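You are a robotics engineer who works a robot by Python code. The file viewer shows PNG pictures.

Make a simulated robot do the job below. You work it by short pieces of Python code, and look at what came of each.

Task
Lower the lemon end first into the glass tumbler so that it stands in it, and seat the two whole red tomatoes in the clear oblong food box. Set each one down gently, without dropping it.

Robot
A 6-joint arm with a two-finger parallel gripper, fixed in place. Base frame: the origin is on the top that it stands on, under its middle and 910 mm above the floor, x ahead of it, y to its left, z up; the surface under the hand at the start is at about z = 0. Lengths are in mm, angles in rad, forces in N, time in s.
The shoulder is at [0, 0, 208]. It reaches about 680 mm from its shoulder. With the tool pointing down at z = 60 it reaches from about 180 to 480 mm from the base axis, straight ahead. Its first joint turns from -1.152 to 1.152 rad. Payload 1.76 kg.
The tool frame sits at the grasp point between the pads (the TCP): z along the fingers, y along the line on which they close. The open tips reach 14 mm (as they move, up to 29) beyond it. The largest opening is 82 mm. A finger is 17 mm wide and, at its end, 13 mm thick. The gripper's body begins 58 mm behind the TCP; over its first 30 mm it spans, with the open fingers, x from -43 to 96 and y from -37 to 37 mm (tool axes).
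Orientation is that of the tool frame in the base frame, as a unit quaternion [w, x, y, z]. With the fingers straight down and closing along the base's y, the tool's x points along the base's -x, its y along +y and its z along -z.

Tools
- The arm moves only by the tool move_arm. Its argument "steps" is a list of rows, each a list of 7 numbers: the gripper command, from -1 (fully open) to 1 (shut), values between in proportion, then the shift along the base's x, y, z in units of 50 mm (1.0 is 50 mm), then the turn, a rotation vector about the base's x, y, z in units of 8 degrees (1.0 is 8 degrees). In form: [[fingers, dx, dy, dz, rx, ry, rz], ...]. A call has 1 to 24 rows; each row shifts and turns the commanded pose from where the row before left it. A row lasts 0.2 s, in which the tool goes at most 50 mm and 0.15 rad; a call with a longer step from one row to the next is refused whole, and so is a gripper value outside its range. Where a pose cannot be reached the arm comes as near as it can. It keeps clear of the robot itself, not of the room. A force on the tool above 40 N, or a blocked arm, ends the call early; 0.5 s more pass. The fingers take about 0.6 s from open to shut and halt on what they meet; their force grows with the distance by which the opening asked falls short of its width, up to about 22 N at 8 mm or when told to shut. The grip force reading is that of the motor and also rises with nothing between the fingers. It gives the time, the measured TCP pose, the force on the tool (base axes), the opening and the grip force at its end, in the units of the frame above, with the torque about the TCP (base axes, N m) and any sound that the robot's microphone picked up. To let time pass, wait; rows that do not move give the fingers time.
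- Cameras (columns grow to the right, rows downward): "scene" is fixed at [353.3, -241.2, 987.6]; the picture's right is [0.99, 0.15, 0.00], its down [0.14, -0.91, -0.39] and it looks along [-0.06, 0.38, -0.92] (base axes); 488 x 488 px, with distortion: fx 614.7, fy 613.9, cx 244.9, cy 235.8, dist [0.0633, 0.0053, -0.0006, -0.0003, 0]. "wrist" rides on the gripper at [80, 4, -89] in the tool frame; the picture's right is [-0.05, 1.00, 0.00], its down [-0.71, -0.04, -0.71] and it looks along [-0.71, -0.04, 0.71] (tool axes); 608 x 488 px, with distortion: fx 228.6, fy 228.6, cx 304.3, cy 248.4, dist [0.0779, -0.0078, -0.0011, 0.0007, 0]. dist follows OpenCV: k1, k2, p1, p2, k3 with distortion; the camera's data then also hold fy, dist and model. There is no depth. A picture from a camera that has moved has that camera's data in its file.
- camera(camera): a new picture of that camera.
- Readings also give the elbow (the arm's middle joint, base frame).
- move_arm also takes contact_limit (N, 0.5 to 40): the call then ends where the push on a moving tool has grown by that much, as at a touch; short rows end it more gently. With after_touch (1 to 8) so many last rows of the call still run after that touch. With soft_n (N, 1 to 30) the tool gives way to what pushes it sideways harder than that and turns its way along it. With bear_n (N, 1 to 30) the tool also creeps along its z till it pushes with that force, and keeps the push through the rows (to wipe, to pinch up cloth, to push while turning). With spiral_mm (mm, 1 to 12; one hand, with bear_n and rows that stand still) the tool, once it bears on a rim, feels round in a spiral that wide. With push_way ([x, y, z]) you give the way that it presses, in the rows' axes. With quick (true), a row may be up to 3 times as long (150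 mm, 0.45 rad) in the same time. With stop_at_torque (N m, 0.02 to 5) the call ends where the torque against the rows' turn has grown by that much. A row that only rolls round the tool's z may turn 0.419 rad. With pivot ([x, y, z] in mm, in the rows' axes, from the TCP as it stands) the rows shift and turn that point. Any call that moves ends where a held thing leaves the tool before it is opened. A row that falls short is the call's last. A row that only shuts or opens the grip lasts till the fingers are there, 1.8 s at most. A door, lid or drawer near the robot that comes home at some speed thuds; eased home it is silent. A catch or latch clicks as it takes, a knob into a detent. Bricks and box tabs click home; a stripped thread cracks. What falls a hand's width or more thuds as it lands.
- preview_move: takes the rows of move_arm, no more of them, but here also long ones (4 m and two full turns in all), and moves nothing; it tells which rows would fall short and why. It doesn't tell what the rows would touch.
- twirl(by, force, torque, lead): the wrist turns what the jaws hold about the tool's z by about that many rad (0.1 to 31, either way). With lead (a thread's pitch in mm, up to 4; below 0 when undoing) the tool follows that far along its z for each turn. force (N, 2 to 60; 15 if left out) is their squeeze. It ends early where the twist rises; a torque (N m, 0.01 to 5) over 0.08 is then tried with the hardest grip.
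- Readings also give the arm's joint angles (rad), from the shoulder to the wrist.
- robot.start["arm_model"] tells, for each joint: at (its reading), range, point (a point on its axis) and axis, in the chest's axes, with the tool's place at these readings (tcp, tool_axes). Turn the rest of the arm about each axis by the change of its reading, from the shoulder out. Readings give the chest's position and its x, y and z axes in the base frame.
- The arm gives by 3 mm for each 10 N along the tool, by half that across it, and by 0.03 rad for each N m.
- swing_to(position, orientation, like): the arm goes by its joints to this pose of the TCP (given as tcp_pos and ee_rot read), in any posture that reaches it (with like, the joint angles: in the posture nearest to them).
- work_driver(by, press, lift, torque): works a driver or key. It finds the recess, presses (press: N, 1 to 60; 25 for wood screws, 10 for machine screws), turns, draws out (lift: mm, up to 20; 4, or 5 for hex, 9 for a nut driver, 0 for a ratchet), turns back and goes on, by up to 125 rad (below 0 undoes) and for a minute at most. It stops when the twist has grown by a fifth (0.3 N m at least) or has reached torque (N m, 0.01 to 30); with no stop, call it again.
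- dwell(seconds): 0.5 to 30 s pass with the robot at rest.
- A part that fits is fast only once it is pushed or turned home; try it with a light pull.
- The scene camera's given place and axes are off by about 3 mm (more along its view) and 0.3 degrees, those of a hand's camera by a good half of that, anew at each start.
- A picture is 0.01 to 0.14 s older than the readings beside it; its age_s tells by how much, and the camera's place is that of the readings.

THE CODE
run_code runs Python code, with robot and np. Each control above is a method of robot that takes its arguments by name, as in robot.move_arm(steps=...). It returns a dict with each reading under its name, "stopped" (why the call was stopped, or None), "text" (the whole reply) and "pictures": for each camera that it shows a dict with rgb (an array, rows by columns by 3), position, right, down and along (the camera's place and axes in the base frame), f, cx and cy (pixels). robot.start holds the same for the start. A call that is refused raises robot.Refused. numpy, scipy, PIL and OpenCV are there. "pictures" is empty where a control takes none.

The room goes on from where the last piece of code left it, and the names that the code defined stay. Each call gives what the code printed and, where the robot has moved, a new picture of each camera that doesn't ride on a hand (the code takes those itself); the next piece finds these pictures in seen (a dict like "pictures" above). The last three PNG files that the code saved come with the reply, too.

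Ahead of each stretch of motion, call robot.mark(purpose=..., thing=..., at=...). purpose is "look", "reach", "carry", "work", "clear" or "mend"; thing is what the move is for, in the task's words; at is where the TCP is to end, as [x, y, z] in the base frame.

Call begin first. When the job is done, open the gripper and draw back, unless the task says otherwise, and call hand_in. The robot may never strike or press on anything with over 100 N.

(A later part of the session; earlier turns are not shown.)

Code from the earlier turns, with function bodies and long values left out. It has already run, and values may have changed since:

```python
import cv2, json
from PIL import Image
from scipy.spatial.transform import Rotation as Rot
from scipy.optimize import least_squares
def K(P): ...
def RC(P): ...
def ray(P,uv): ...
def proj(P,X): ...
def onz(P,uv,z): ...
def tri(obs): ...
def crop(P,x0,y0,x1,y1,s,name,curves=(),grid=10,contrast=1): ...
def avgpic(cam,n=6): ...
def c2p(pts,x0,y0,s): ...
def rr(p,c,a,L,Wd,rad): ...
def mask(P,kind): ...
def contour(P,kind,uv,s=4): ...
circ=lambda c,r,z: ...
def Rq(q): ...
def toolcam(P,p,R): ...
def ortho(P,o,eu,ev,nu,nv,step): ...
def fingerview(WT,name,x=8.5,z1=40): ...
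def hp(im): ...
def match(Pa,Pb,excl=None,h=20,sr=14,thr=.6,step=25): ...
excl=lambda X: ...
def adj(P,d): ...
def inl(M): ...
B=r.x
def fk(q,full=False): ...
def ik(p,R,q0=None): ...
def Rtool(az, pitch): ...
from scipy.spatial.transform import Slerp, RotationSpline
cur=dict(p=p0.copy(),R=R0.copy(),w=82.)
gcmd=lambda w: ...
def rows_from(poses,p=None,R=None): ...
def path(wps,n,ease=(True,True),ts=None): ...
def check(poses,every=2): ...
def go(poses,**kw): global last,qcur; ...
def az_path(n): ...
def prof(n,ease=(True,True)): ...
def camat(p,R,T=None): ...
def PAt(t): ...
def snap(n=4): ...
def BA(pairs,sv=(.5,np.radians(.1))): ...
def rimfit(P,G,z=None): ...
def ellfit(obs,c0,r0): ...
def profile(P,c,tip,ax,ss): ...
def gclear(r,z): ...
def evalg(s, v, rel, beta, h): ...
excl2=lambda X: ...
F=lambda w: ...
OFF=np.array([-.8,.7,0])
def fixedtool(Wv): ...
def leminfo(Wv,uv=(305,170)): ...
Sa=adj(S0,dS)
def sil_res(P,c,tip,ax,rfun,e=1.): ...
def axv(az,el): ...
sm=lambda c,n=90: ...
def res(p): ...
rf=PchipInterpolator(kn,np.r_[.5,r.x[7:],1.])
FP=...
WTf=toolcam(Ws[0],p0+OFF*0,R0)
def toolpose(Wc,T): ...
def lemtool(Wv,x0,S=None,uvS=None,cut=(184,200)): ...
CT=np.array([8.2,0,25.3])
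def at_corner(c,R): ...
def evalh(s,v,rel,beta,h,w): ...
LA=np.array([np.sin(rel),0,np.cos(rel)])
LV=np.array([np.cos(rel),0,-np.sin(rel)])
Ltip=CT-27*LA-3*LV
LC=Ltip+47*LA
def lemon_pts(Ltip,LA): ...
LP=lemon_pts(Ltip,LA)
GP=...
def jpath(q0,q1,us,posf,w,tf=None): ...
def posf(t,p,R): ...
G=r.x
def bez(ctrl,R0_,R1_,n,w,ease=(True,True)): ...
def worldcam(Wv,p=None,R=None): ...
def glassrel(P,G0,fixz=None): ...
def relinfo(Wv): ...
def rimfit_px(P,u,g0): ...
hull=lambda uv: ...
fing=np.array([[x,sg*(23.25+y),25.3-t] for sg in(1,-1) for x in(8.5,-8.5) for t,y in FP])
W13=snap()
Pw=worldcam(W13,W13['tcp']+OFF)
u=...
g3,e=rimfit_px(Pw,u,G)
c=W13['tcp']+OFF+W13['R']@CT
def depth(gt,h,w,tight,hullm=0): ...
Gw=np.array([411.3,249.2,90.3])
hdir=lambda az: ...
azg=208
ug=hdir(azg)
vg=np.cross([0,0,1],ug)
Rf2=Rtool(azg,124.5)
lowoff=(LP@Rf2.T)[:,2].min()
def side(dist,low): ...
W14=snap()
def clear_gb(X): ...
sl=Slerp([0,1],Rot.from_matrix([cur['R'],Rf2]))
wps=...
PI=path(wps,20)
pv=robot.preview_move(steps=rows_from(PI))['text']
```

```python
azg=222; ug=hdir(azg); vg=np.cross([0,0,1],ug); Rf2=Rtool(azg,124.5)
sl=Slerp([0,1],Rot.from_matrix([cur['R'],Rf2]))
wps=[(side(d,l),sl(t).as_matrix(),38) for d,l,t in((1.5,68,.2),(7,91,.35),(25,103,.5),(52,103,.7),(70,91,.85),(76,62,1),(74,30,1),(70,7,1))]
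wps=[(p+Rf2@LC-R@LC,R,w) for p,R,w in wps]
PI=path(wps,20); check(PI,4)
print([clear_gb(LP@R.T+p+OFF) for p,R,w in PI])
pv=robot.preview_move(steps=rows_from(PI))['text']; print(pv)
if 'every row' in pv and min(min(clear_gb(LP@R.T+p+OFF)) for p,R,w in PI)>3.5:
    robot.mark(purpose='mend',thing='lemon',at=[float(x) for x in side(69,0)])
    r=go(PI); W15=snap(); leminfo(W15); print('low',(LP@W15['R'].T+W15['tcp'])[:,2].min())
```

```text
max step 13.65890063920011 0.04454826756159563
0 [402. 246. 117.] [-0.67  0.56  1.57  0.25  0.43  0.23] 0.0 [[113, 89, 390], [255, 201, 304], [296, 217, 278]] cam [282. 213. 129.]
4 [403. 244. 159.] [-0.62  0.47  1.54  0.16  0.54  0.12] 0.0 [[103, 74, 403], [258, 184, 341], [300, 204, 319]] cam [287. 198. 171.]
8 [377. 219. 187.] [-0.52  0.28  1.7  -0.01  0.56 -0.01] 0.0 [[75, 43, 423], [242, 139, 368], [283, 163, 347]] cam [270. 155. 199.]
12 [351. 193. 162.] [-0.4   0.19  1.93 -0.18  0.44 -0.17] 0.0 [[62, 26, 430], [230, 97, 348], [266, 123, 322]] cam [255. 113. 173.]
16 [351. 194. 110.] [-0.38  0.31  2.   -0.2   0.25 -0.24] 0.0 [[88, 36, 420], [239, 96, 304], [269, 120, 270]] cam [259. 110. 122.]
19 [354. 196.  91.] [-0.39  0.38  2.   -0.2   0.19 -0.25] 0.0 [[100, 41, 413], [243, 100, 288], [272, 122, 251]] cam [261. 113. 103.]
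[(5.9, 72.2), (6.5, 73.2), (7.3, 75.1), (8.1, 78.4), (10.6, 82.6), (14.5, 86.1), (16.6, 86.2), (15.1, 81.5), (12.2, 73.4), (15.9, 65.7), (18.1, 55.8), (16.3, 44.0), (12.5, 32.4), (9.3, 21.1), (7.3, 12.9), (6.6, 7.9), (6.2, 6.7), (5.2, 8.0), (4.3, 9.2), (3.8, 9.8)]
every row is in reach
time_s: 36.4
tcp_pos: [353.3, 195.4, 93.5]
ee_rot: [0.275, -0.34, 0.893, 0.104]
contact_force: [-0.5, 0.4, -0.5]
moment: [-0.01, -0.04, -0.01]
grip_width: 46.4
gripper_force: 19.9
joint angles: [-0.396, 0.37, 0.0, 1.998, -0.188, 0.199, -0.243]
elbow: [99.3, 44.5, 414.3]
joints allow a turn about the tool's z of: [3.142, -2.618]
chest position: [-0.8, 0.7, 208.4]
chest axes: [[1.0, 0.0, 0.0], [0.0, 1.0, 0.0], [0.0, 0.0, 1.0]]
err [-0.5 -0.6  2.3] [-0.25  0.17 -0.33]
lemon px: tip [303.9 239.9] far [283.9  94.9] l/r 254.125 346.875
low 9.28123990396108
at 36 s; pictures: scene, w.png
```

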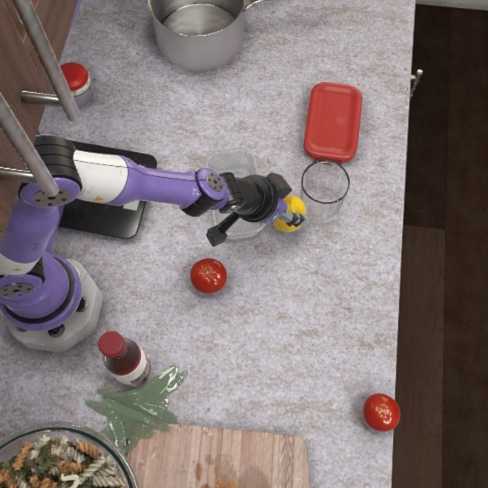

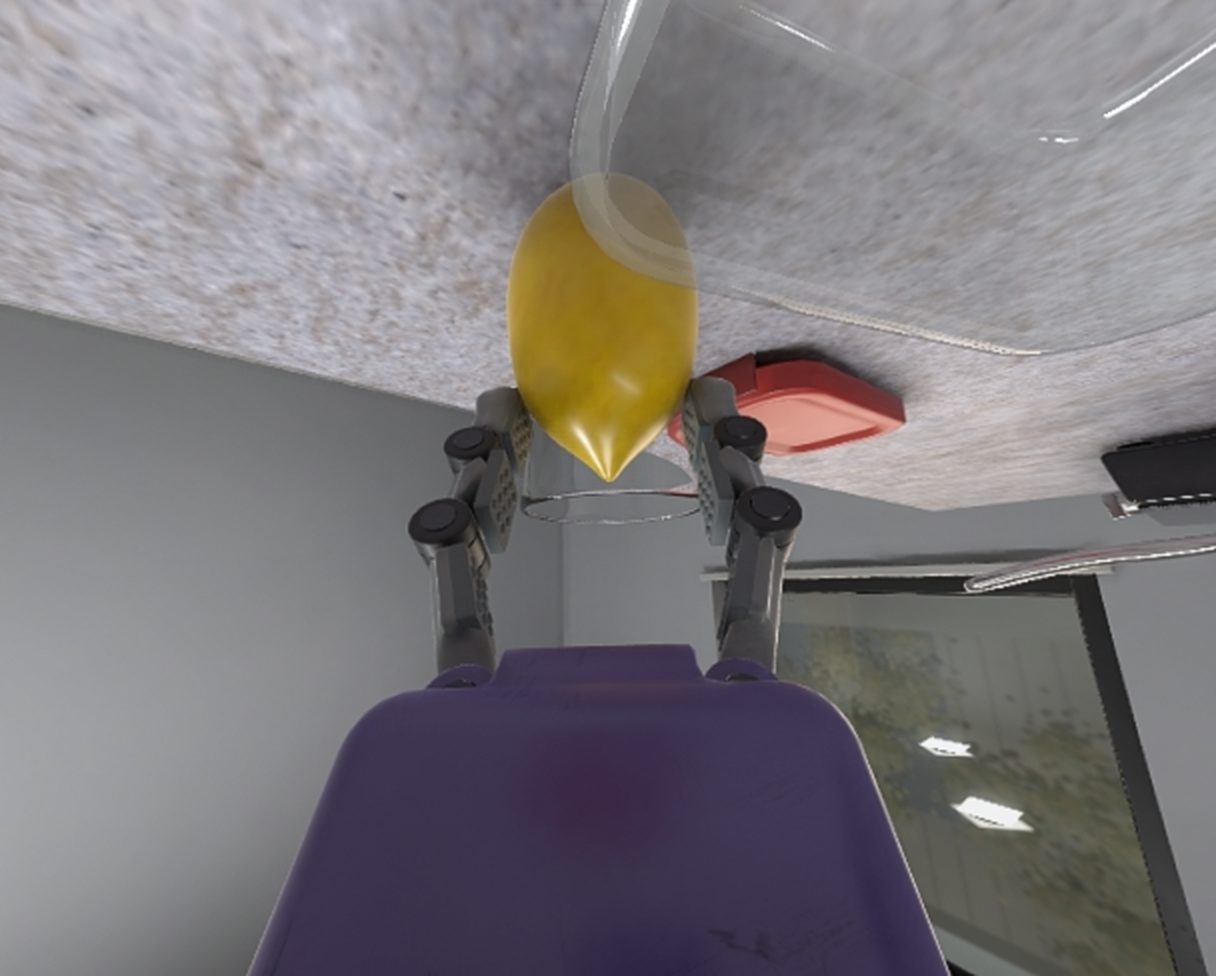

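```python
zs=np.cumsum([1.5,1.5,1.5,1,1,1,1,1,1,1,1,1])
r=go([(cur['p']-[0,0,z]-ug*min(z/4,1.),Rf2,38) for z in zs],contact_limit=2); W16=snap(); leminfo(W16); print('low',(LP@W16['R'].T+W16['tcp'])[:,2].min(), W16['position']-W15['position'])
```

```text
time_s: 38.8
tcp_pos: [353.1, 196.9, 83.4]
ee_rot: [0.276, -0.34, 0.893, 0.104]
contact_force: [-0.6, 0.2, -0.4]
moment: [0.02, 0.0, 0.01]
grip_width: 46.0
gripper_force: 19.7
joint angles: [-0.4, 0.398, 0.0, 2.0, -0.185, 0.168, -0.244]
elbow: [102.5, 44.0, 410.5]
joints allow a turn about the tool's z of: [3.142, -2.618]
chest position: [-0.8, 0.7, 208.4]
chest axes: [[1.0, 0.0, 0.0], [0.0, 1.0, 0.0], [0.0, 0.0, 1.0]]
stopped in row 9: the force on the tool changed by as much as was asked; the commanded pose now lies on the row's line, as far along as the tool got
err [-1.4  0.2  5.7] [-0.21  0.07 -0.35]
lemon px: tip [303.9 239.9] far [280.1  97.4] l/r 254.125 347.875
low -0.8096156393301186 [ 1.   2.3 -9.6]
at 39 s; pictures: scene, w.png
```

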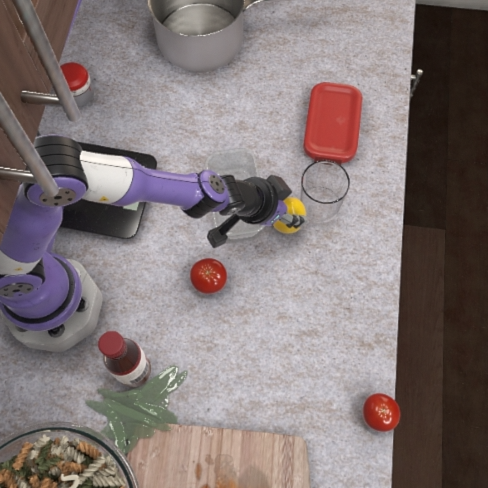

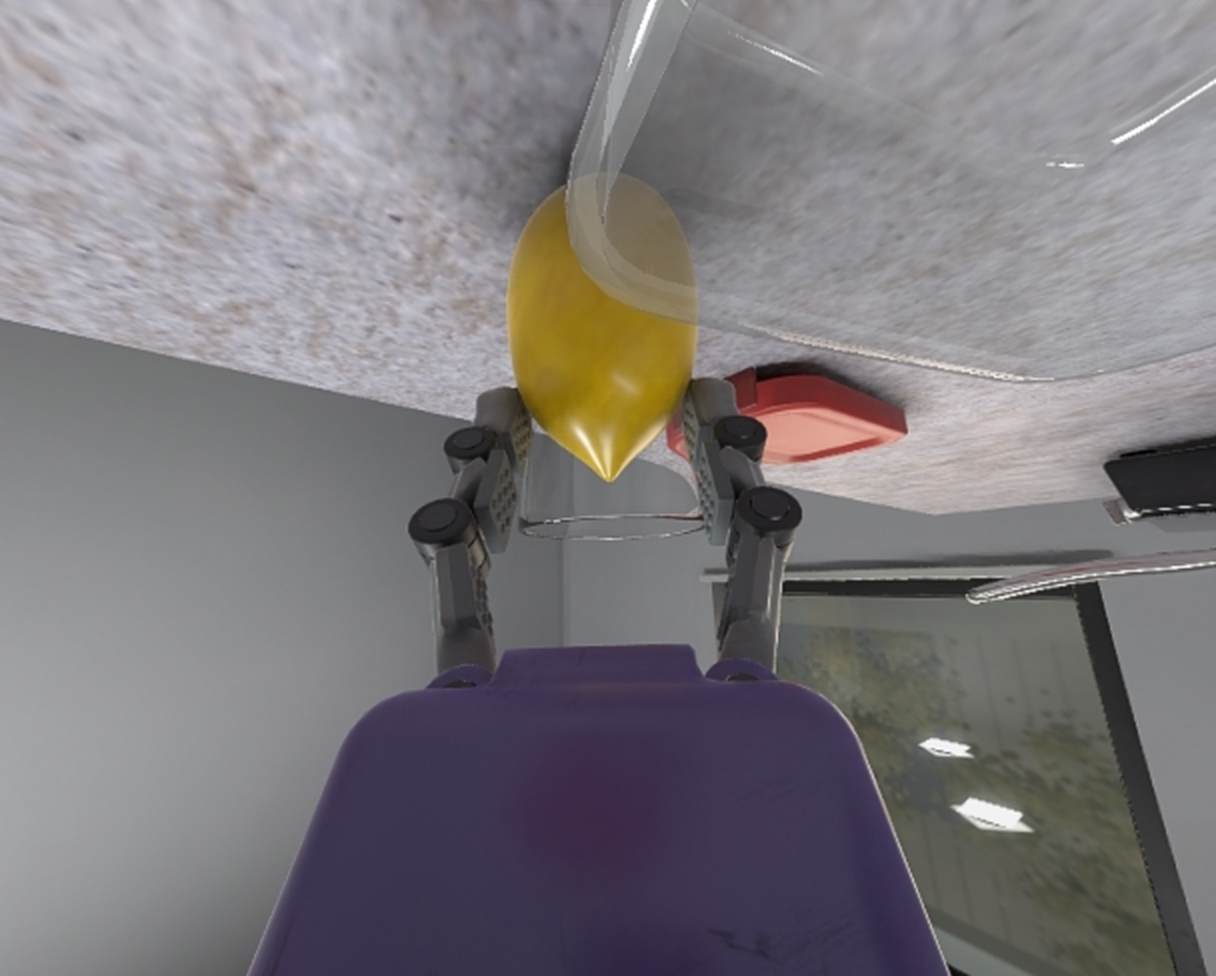

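```python
def tipshift(Wa_,Wb_):
    f=lambda W_:cv2.resize((W_['rgb'][...,0].astype(np.float32)-W_['rgb'][...,2])[190:262,262:346],None,fx=6,fy=6,interpolation=cv2.INTER_CUBIC)
    a_=np.clip(f(Wa_),30,70);b_=np.clip(f(Wb_),30,70); m=cv2.matchTemplate(b_,a_[22*6:56*6,14*6:68*6],cv2.TM_CCOEFF_NORMED); _,mx,_,(u,v)=cv2.minMaxLoc(m)
    print('tip shift px',round(u/6-14,2),round(v/6-22,2),round(mx,2))
r=go([(cur['p'],cur['R'],46.8)]*3); W17=snap(); leminfo(W17); tipshift(W16,W17)
print(proj(WTf,[Ltip,Ltip+3*LA,Ltip-3*LV]))
```

```text
time_s: 39.9
tcp_pos: [353.1, 196.9, 83.5]
ee_rot: [0.276, -0.34, 0.893, 0.104]
contact_force: [-1.1, -0.4, -0.5]
mean force: [0.19, 0.08, 0.0]
moment: [0.02, 0.03, 0.01]
grip_width: 47.3
gripper_force: 0.0
joint angles: [-0.4, 0.398, 0.0, 2.0, -0.185, 0.168, -0.244]
elbow: [102.5, 44.0, 410.5]
joints allow a turn about the tool's z of: [3.142, -2.618]
chest position: [-0.8, 0.7, 208.4]
chest axes: [[1.0, 0.0, 0.0], [0.0, 1.0, 0.0], [0.0, 0.0, 1.0]]
err [0.  0.  0.1] [0. 0. 0.]
lemon px: tip [306.6 241.4] far [279.4 102.1] l/r 254.625 349.375
tip shift px 2.83 1.83 0.97
[[303.53851041 240.74842494]
 [303.36234474 235.56265456]
 [303.74173542 241.30210158]]
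at 40 s; pictures: scene, w.png
```

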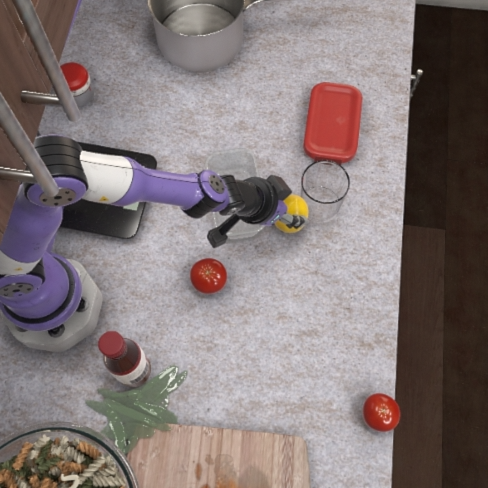

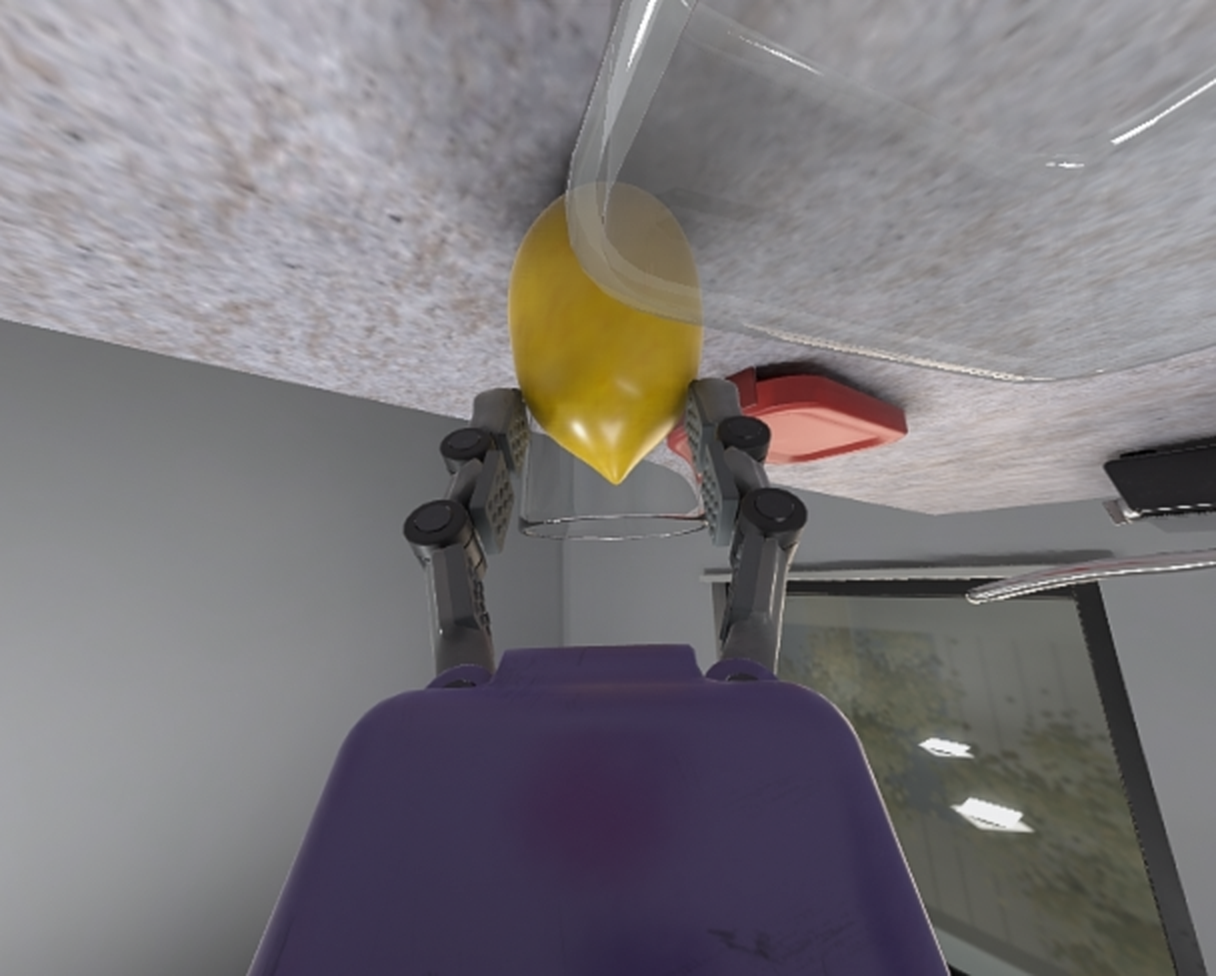

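```python
S17=dict(Sa,rgb=avgpic('scene',6)['rgb']); W17b=snap(); tipshift(W17,W17b)
T=fixedtool(W17b); Rt=W17['R']; pt=W17['tcp']+OFF
ia=crop(fixedtool(W16),235,75,370,275,5,None,curves=[hull(proj(T,LP))],grid=20,contrast=1.5); ib=crop(T,235,75,370,275,5,None,curves=[hull(proj(T,LP)),proj(T,(circ(Gw,38.7,90.3)-pt)@Rt)],grid=20,contrast=1.5)
Image.fromarray(np.hstack([ia,ib])).save('a.png')
crop(S17,262,155,355,242,12,'b.png',curves=[hull(proj(Sa,LP@Rt.T+pt)),proj(Sa,fing@Rt.T+pt),proj(Sa,[Rt@Ltip+pt]),proj(Sa,circ(G,G[3],G[2]))],grid=0);
```

```text
tip shift px 0.0 0.0 1.0
at 40 s; pictures: w.png, a.png, b.png
```

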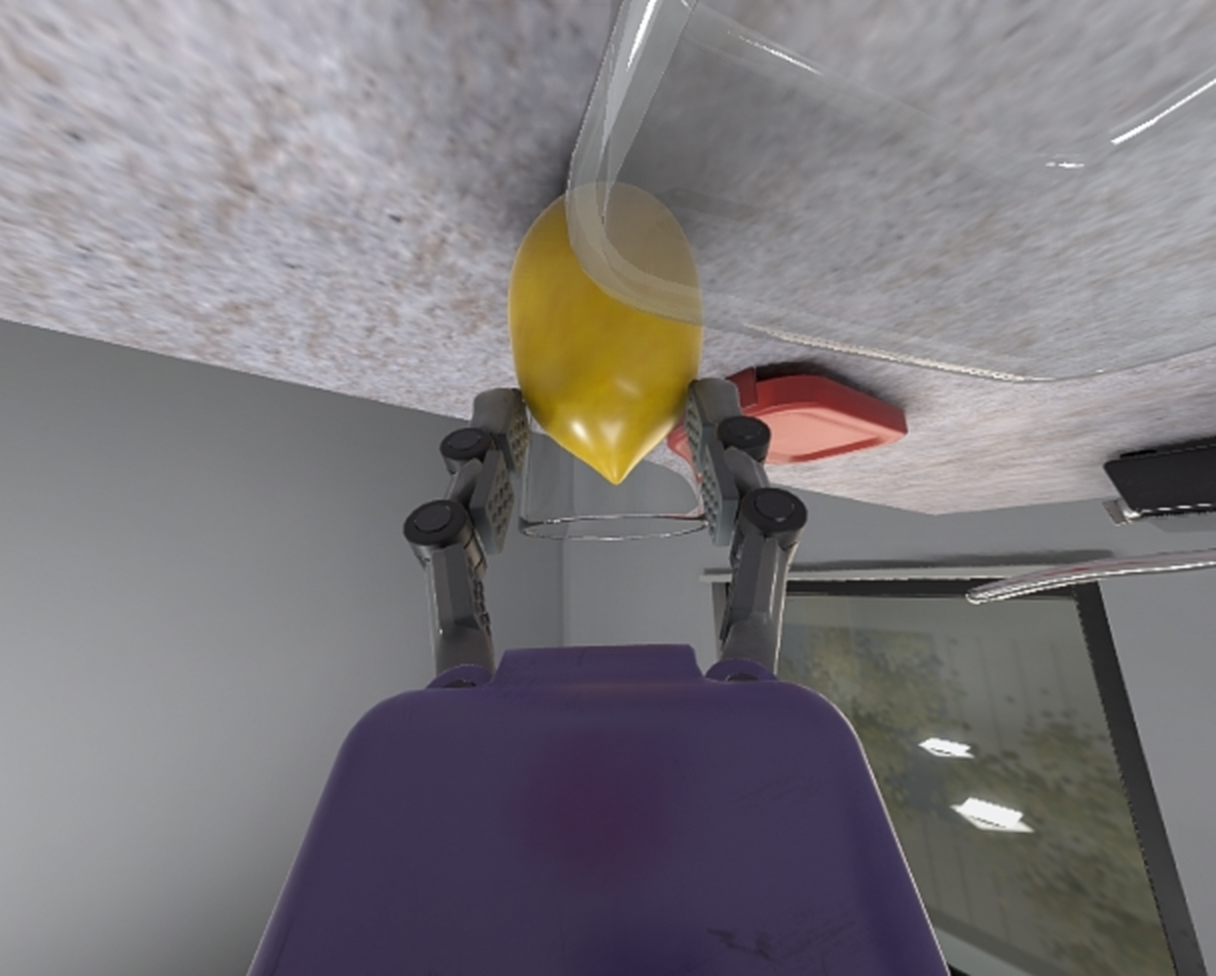

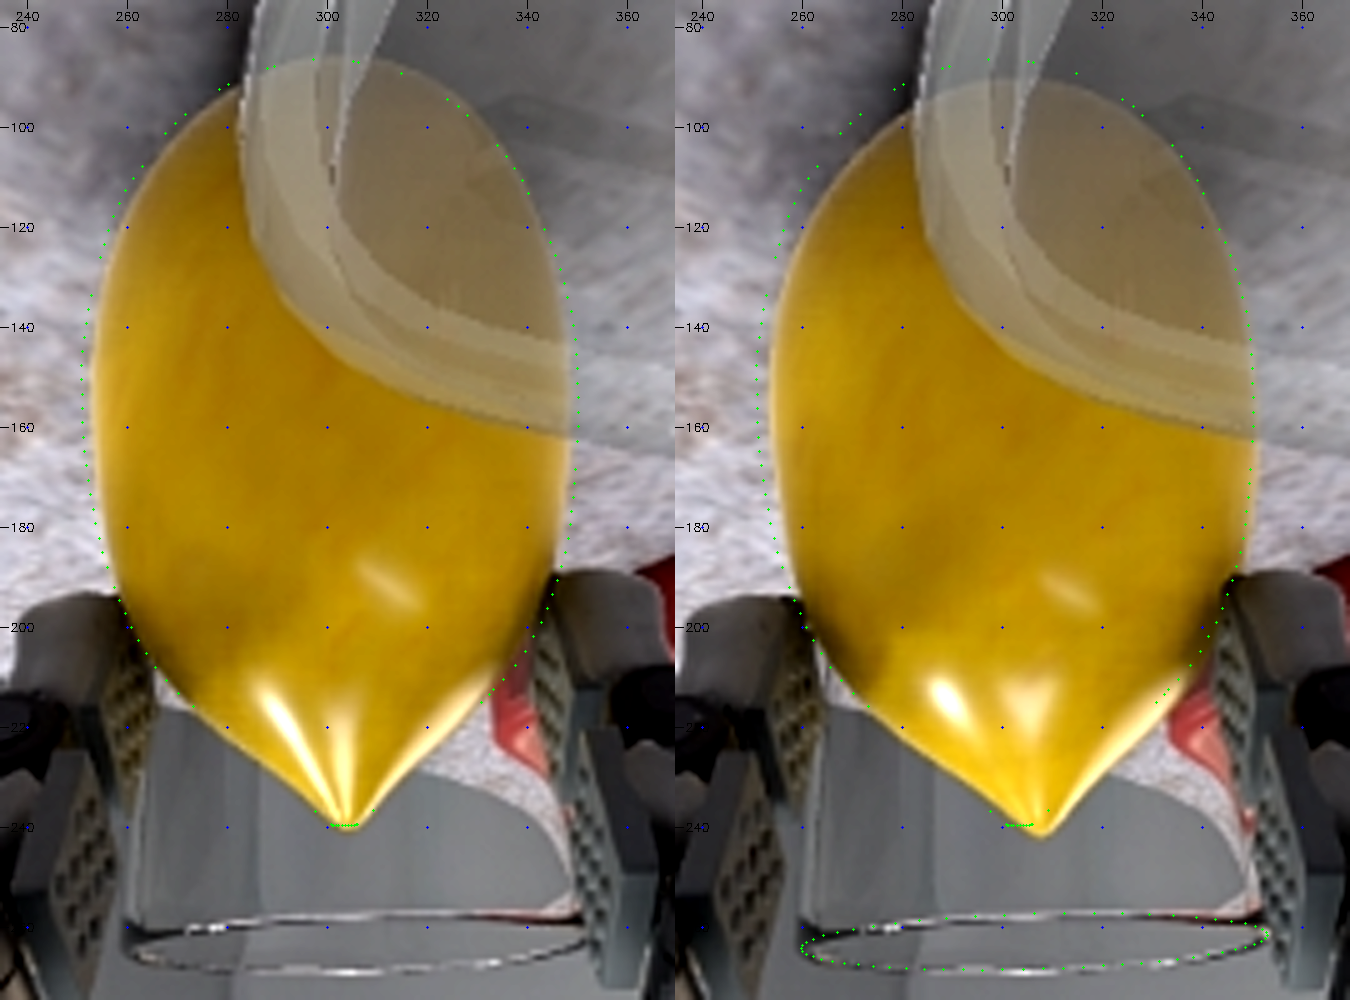

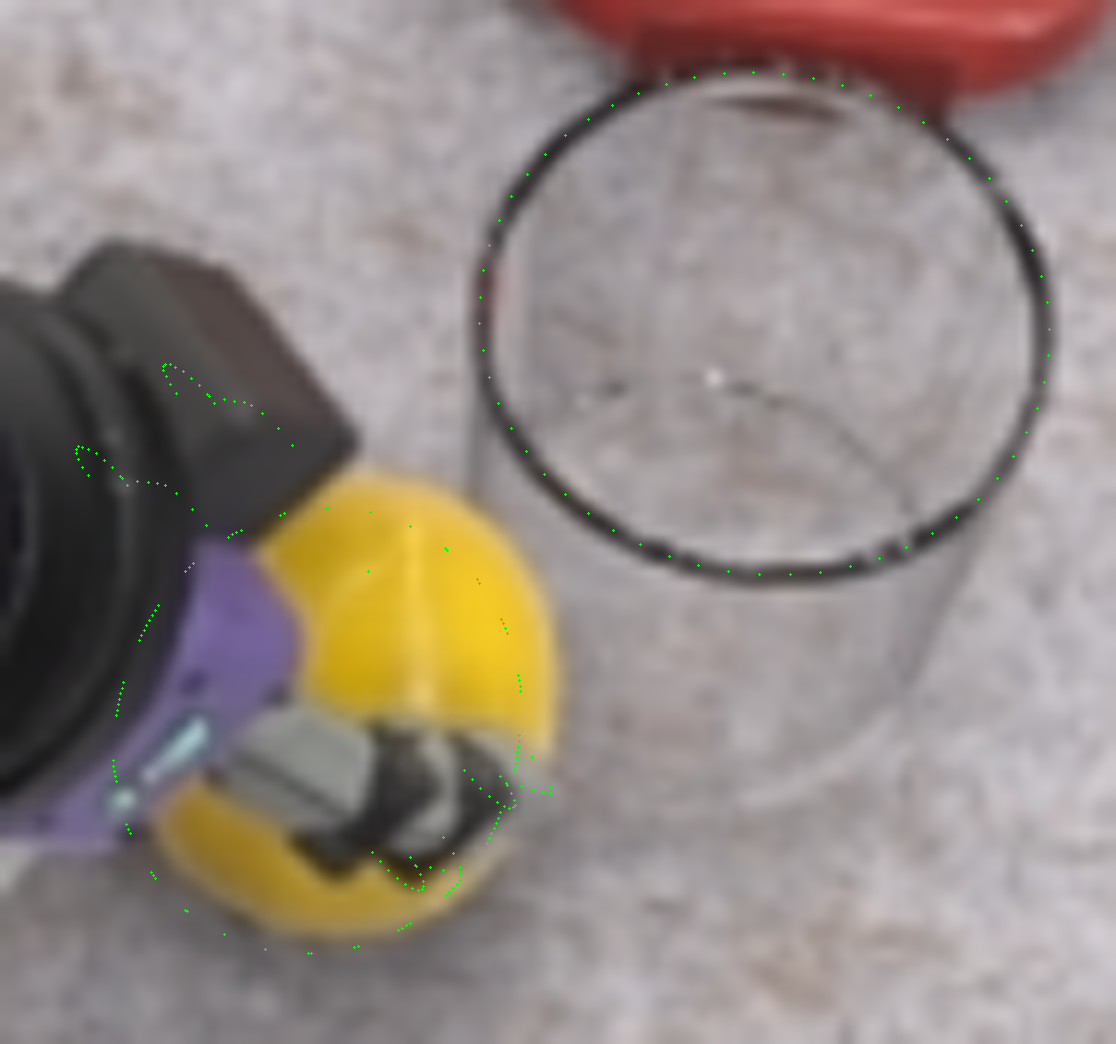

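```python
def wcont(Wv,thr=14):
    d=cv2.resize((Wv['rgb'][...,0].astype(np.float32)+Wv['rgb'][...,1])/2-Wv['rgb'][...,2],None,fx=4,fy=4,interpolation=cv2.INTER_CUBIC)
    cs,_=cv2.findContours((d>thr).astype(np.uint8),cv2.RETR_EXTERNAL,cv2.CHAIN_APPROX_NONE)
    c=max(cs,key=lambda c:cv2.pointPolygonTest(c,(1200.,720.),True)); return (c[:,0,:]+.5)/4-.5
def lemfit(Wv,S=None,cS=None,tipS=None,tipW=None,pt=None,sq=1.):
    T=fixedtool(Wv); ca=sm(wcont(Wv,50),200); ca=ca[((ca[:,0]<279)&(ca[:,1]<190))|((ca[:,1]>166)&(ca[:,1]<186))|((ca[:,1]>212)&((ca[:,0]<326)))]
    cb=sm(wcont(Wv,10),200); cb=cb[(cb[:,0]>288)&(cb[:,1]<140)]
    ob=[(T,np.r_[ca,cb])]
    if S is not None: ST=toolcam(S,pt,Wv['R']); ob.append((ST,cS))
    def f(p):
        e=[sil_res(P,c,p[:3],axv(p[3],p[4]),rf,1.) for P,c in ob]
        if tipS is not None: e.append((proj(ST,p[:3])[0]-tipS)*3)
        if tipW is not None: e.append((proj(T,p[:3])[0]-tipW)*2)
        return np.concatenate(e)
    r=least_squares(f,np.r_[Ltip,0,np.radians(47)],loss='soft_l1',f_scale=.5,x_scale=[1,1,1,.02,.02]); A=axv(*r.x[3:])
    print('tip',np.round(r.x[:3],1),'axis',np.round(A,3),'rel',round(np.degrees(np.arctan2(A[0],A[2])),1),'centre',np.round(r.x[:3]+47*A,1),'rms',np.std(r.fun)); return r.x[:3],A
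cS=sm(contour(S17,'y',(300,207)),120); q=(cS-[262,155]+.5)*12; cS=cS[((q[:,0]>380)&(q[:,1]<690)&(np.hypot(q[:,0]-350,q[:,1]-700)>190))|((q[:,1]>860)&(q[:,0]<420)&(np.hypot(q[:,0]-350,q[:,1]-700)>215))]
tipS=c2p([(415,528)],262,155,12)[0]
print('old',Ltip,LA,LC); print(tri([(toolcam(Sa,pt,Rt),tipS),(T,np.array([307.7,242]))]))
Lt2,LA2=lemfit(W17b,Sa,cS,tipS,np.array([307.7,242]),pt)
V2=np.cross([0,1,0],LA2); print('corner s,v',(CT-Lt2)@LA2,(CT-Lt2)@V2,'world axis',Rt@LA2,'low',(lemon_pts(Lt2,LA2)@Rt.T+pt)[:,2].min(),clear_gb(lemon_pts(Lt2,LA2)@Rt.T+pt))
```

```text
old [-11.6163152    0.           6.71738307] [0.64944805 0.         0.76040597] [18.90774307  0.         42.45646346]
(array([-18.77949056,   2.22460287,  13.07559792]), [array([0.  , 0.03]), array([0.05, 0.  ])])
tip [-18.7   1.7  12.7] axis [ 0.708 -0.018  0.706] rel 45.1 centre [14.6  0.9 45.9] rms 0.8685946950729152
corner s,v 27.960004701345227 10.062965286263315 world axis [-0.12639699 -0.13851935 -0.98226076] low -0.724537454525688 (-1.3, 13.8)
at 40 s; pictures: none, as the robot has not moved
```

```python
Lt2=np.array([-18.7,1.9,12.9]); LA2=np.array([np.sin(np.radians(45.7)),0,np.cos(np.radians(45.7))]); V2=np.cross([0,1,0],LA2)
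ct=Lt2+24.0*LA2+2*V2; ct[1]=0.3
CT2=np.array([8.2,0,25.6]); Rn=Rtool(azg,117.5)@Rf2.T@cur['R']
pn=cur['p']+cur['R']@ct-Rn@CT2; print(pn-cur['p'],cur['R']@(ct-CT))
r=go([(p,R,50.5) for p,R,_ in path([(pn,Rn,50.5)],6)]); W18=snap(); S18=dict(Sa,rgb=avgpic('scene',6)['rgb'])
Rt2=W18['R']; pt2=W18['tcp']+OFF
Lt3=Rt2.T@(Rt@Lt2+pt-pt2); LA3=Rt2.T@Rt@LA2; print('predicted',Lt3,LA3); LP3=lemon_pts(Lt3,LA3); T=fixedtool(W18)
crop(T,235,75,370,275,6,'a.png',curves=[hull(proj(T,LP3))],grid=20,contrast=1.5)
crop(S18,262,155,355,242,12,'b.png',curves=[hull(proj(Sa,LP3@Rt2.T+pt2)),proj(Sa,(fing+np.sign(fing)*[0,2,0])@Rt2.T+pt2),proj(Sa,[Rt2@Lt3+pt2]),proj(Sa,circ(G,G[3],G[2]))],grid=0); leminfo(W18);
```

```text
[8.42037607 7.92391792 3.26047382] [6.17091361 5.89647061 2.27180517]
time_s: 41.4
tcp_pos: [362.9, 205.6, 86.5]
ee_rot: [0.221, -0.346, 0.908, 0.085]
contact_force: [0.4, -0.4, 0.5]
moment: [-0.01, 0.03, -0.03]
grip_width: 50.1
gripper_force: 0.1
joint angles: [-0.435, 0.463, 0.0, 1.819, -0.147, 0.396, -0.206]
elbow: [111.5, 52.8, 404.4]
joints allow a turn about the tool's z of: [3.142, -2.793]
chest position: [-0.8, 0.7, 208.4]
chest axes: [[1.0, 0.0, 0.0], [0.0, 1.0, 0.0], [0.0, 0.0, 1.0]]
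err [ 1.4  0.8 -0.2] [0.23 0.09 0.07]
predicted [-7.10153531  1.89371548  7.19584118] [ 0.6263646  -0.00300076  0.77952446]
lemon px: tip [306.9 233.9] far [284.6  85.4] l/r 252.125 351.875
at 41 s; pictures: scene, w.png, a.png, b.png
```

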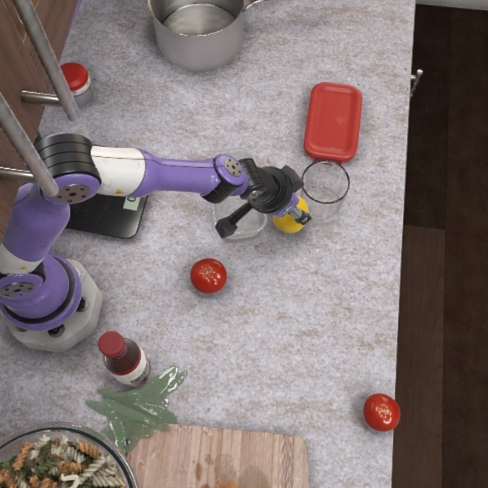

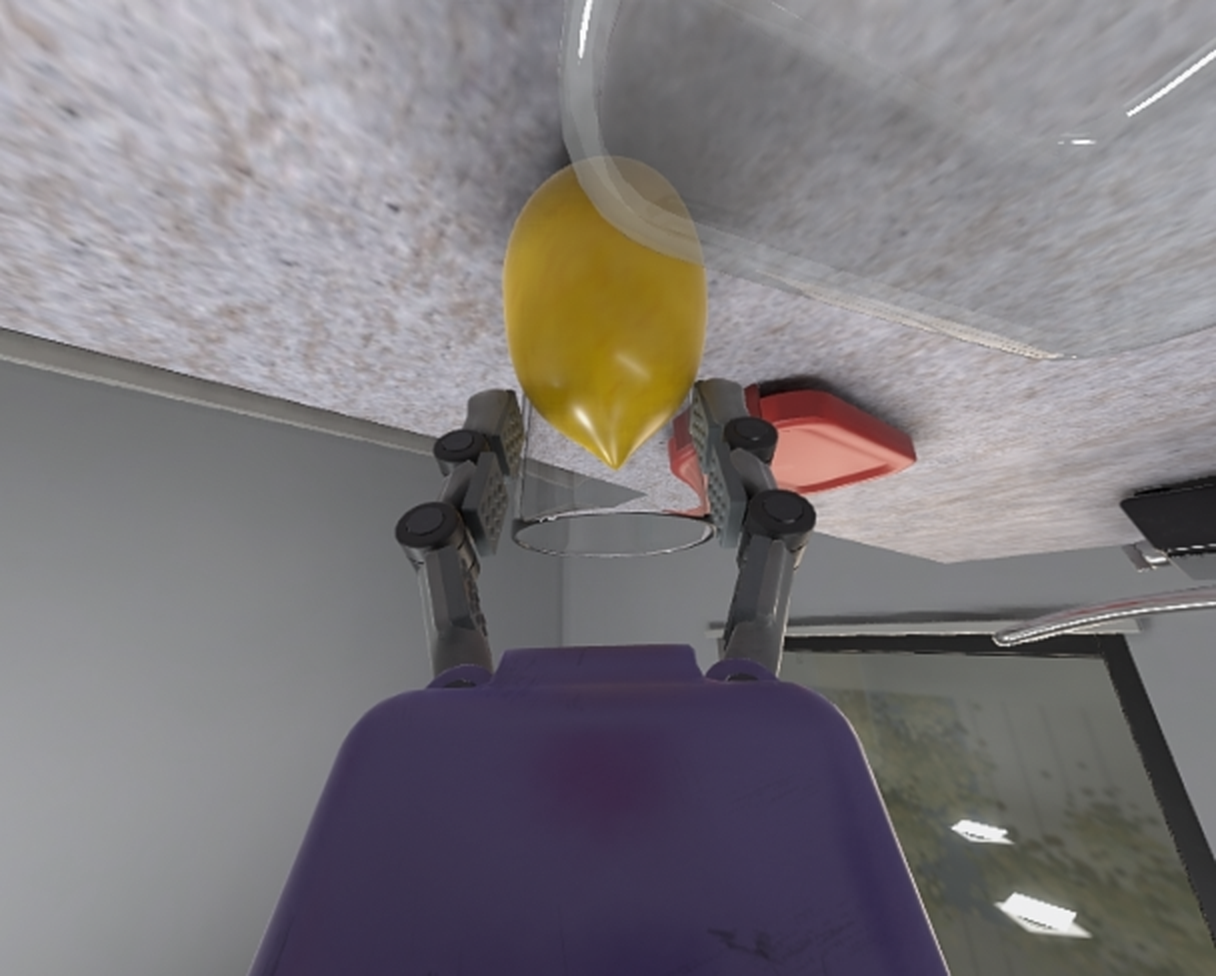

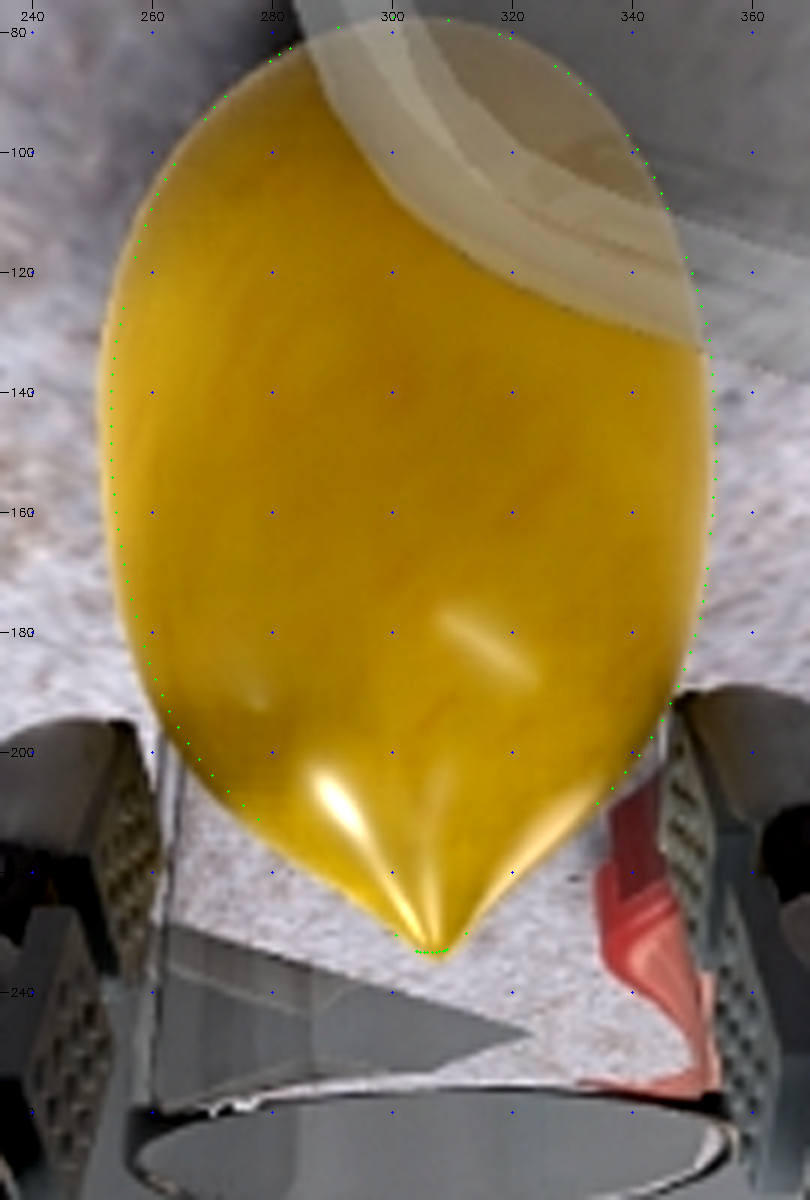

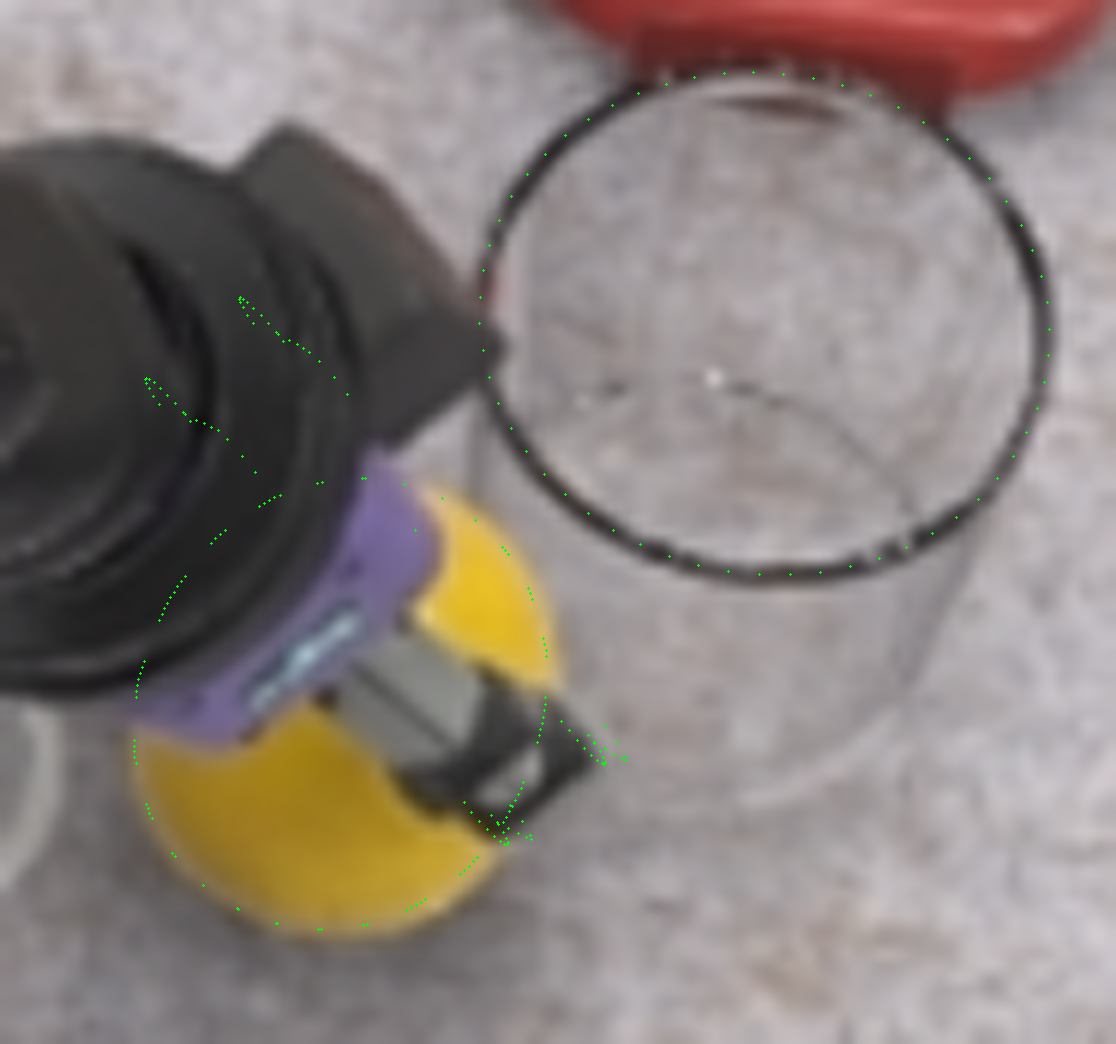

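```python
r=go([(cur['p']-[0,0,.3],cur['R'],w) for w in (47,43,39,39,39)]); W19=snap(); leminfo(W19); tipshift(W18,W19); tipshift(W16,W19)
```

```text
time_s: 43.0
tcp_pos: [362.8, 205.8, 88.2]
ee_rot: [0.222, -0.346, 0.908, 0.085]
contact_force: [-1.0, -0.1, 3.9]
mean force: [-0.48, 0.18, 3.72]
moment: [0.01, 0.03, 0.02]
grip_width: 43.9
gripper_force: 13.4
joint angles: [-0.433, 0.459, 0.0, 1.82, -0.148, 0.396, -0.206]
elbow: [111.1, 50.3, 405.1]
joints allow a turn about the tool's z of: [3.142, -2.793]
chest position: [-0.8, 0.7, 208.4]
chest axes: [[1.0, 0.0, 0.0], [0.0, 1.0, 0.0], [0.0, 0.0, 1.0]]
err [1.3 1.  1.8] [ 0.27 -0.01  0.06]
lemon px: tip [303.9 231.9] far [284.4  83.4] l/r 253.125 348.125
tip shift px -2.17 -2.33 0.99
tip shift px 0.5 -7.83 0.99
at 43 s; pictures: scene, w.png
```

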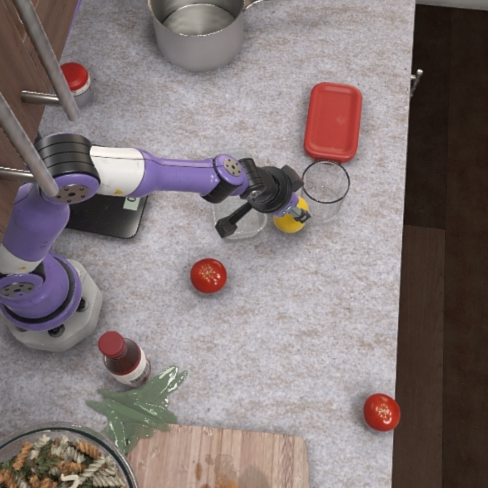

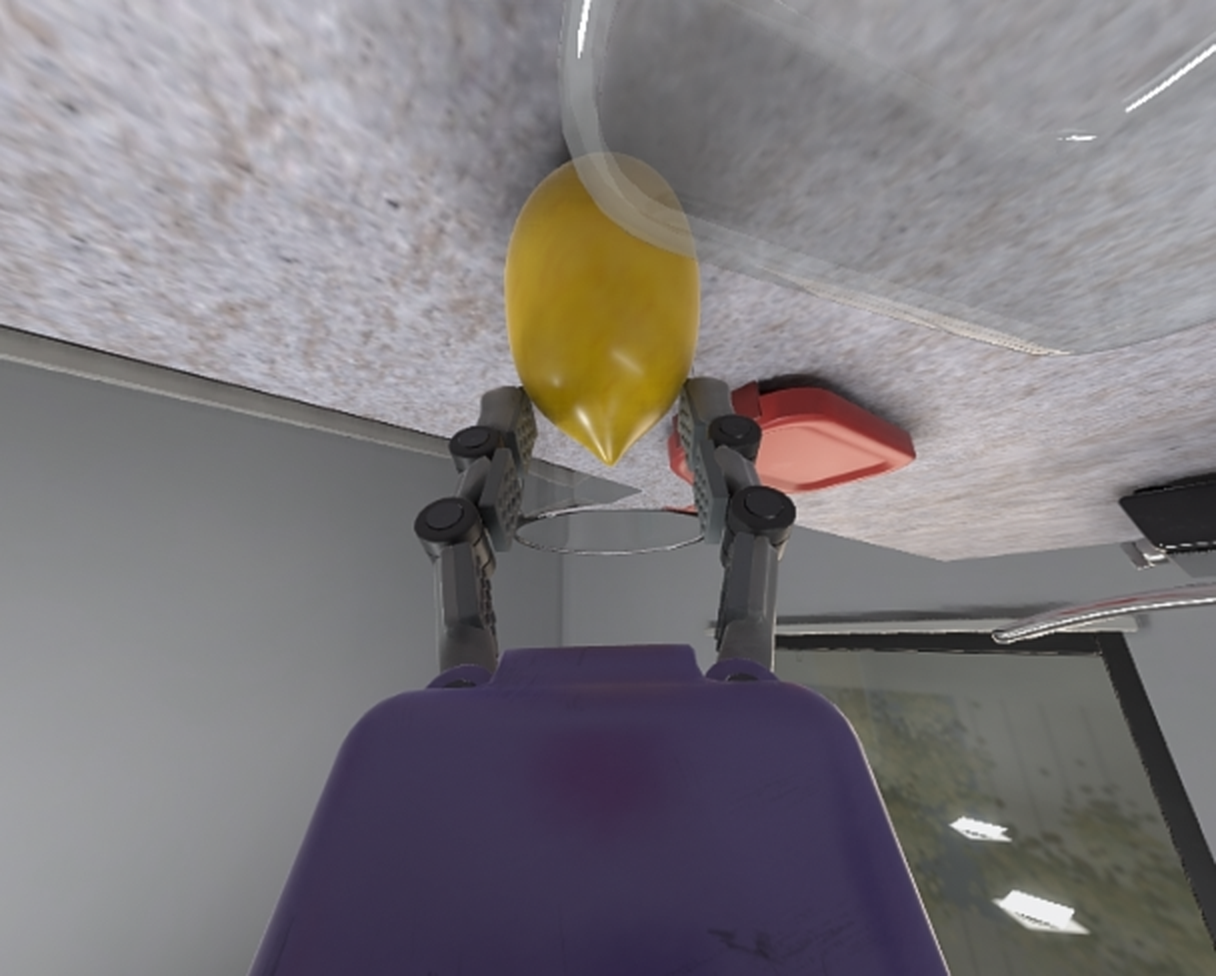

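```python
r=go([(cur['p']+[0,0,z],cur['R'],39) for z in (1,2,3,3,3,3)]); W20=snap(); leminfo(W20); tipshift(W19,W20)
```

```text
time_s: 44.3
tcp_pos: [362.6, 205.3, 91.4]
ee_rot: [0.221, -0.347, 0.907, 0.086]
contact_force: [-0.3, 0.1, 3.2]
mean force: [0.08, -0.66, 2.72]
moment: [0.02, -0.01, -0.01]
grip_width: 41.6
gripper_force: 7.4
joint angles: [-0.433, 0.45, 0.0, 1.82, -0.15, 0.405, -0.204]
elbow: [112.6, 50.2, 405.0]
joints allow a turn about the tool's z of: [3.142, -2.793]
chest position: [-0.8, 0.7, 208.4]
chest axes: [[1.0, 0.0, 0.0], [0.0, 1.0, 0.0], [0.0, 0.0, 1.0]]
err [1.1 0.5 2. ] [0.32 0.1  0.24]
lemon px: tip [304.6 228.4] far [285.4  80.1] l/r 253.125 348.375
tip shift px 0.17 -3.5 1.0
at 44 s; pictures: scene, w.png
```

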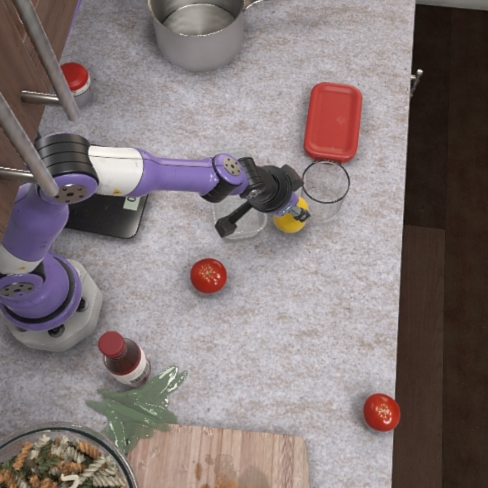

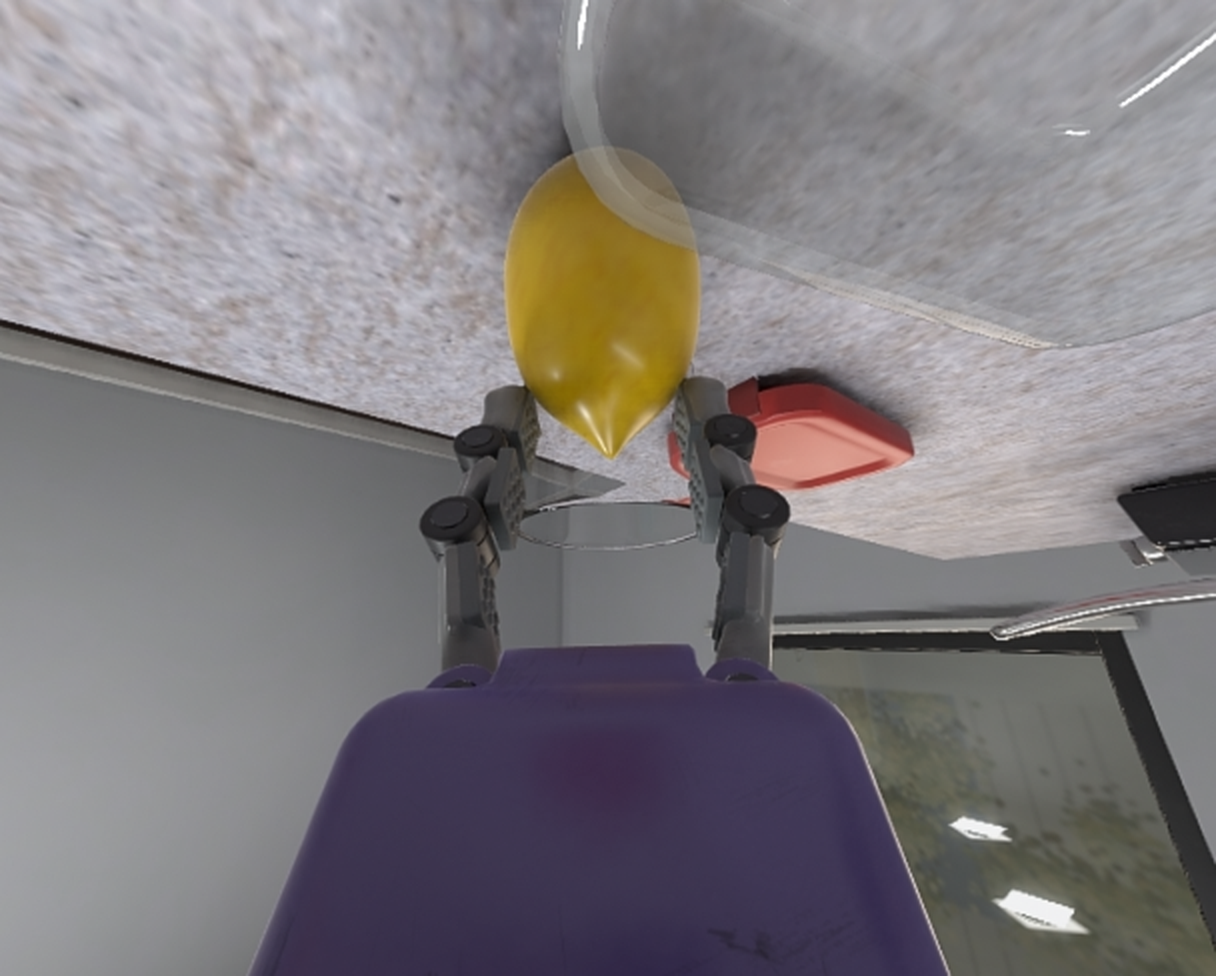

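```python
pq=cur['p']-[0,0,4.5]-.4*ug
r=go([(cur['p'],cur['R'],52)]+[(p,R,52) for p,R,_ in path([(pq,cur['R'],52)],3)]); W21=snap(); leminfo(W21); tipshift(W18,W21); tipshift(W16,W21)
```

```text
time_s: 45.9
tcp_pos: [363.0, 205.2, 86.2]
ee_rot: [0.221, -0.346, 0.908, 0.086]
contact_force: [0.0, 0.8, -0.1]
moment: [-0.02, -0.02, -0.02]
grip_width: 52.5
gripper_force: 0.0
joint angles: [-0.435, 0.468, 0.0, 1.82, -0.148, 0.389, -0.206]
elbow: [111.5, 52.4, 401.2]
joints allow a turn about the tool's z of: [3.142, -2.793]
chest position: [-0.8, 0.7, 208.4]
chest axes: [[1.0, 0.0, 0.0], [0.0, 1.0, 0.0], [0.0, 0.0, 1.0]]
err [1.2 0.1 1.3] [0.33 0.13 0.1 ]
lemon px: tip [305.4 236.1] far [284.4  86.9] l/r 251.375 351.375
tip shift px -0.83 2.33 1.0
tip shift px 2.0 -3.0 0.97
at 46 s; pictures: scene, w.png
```

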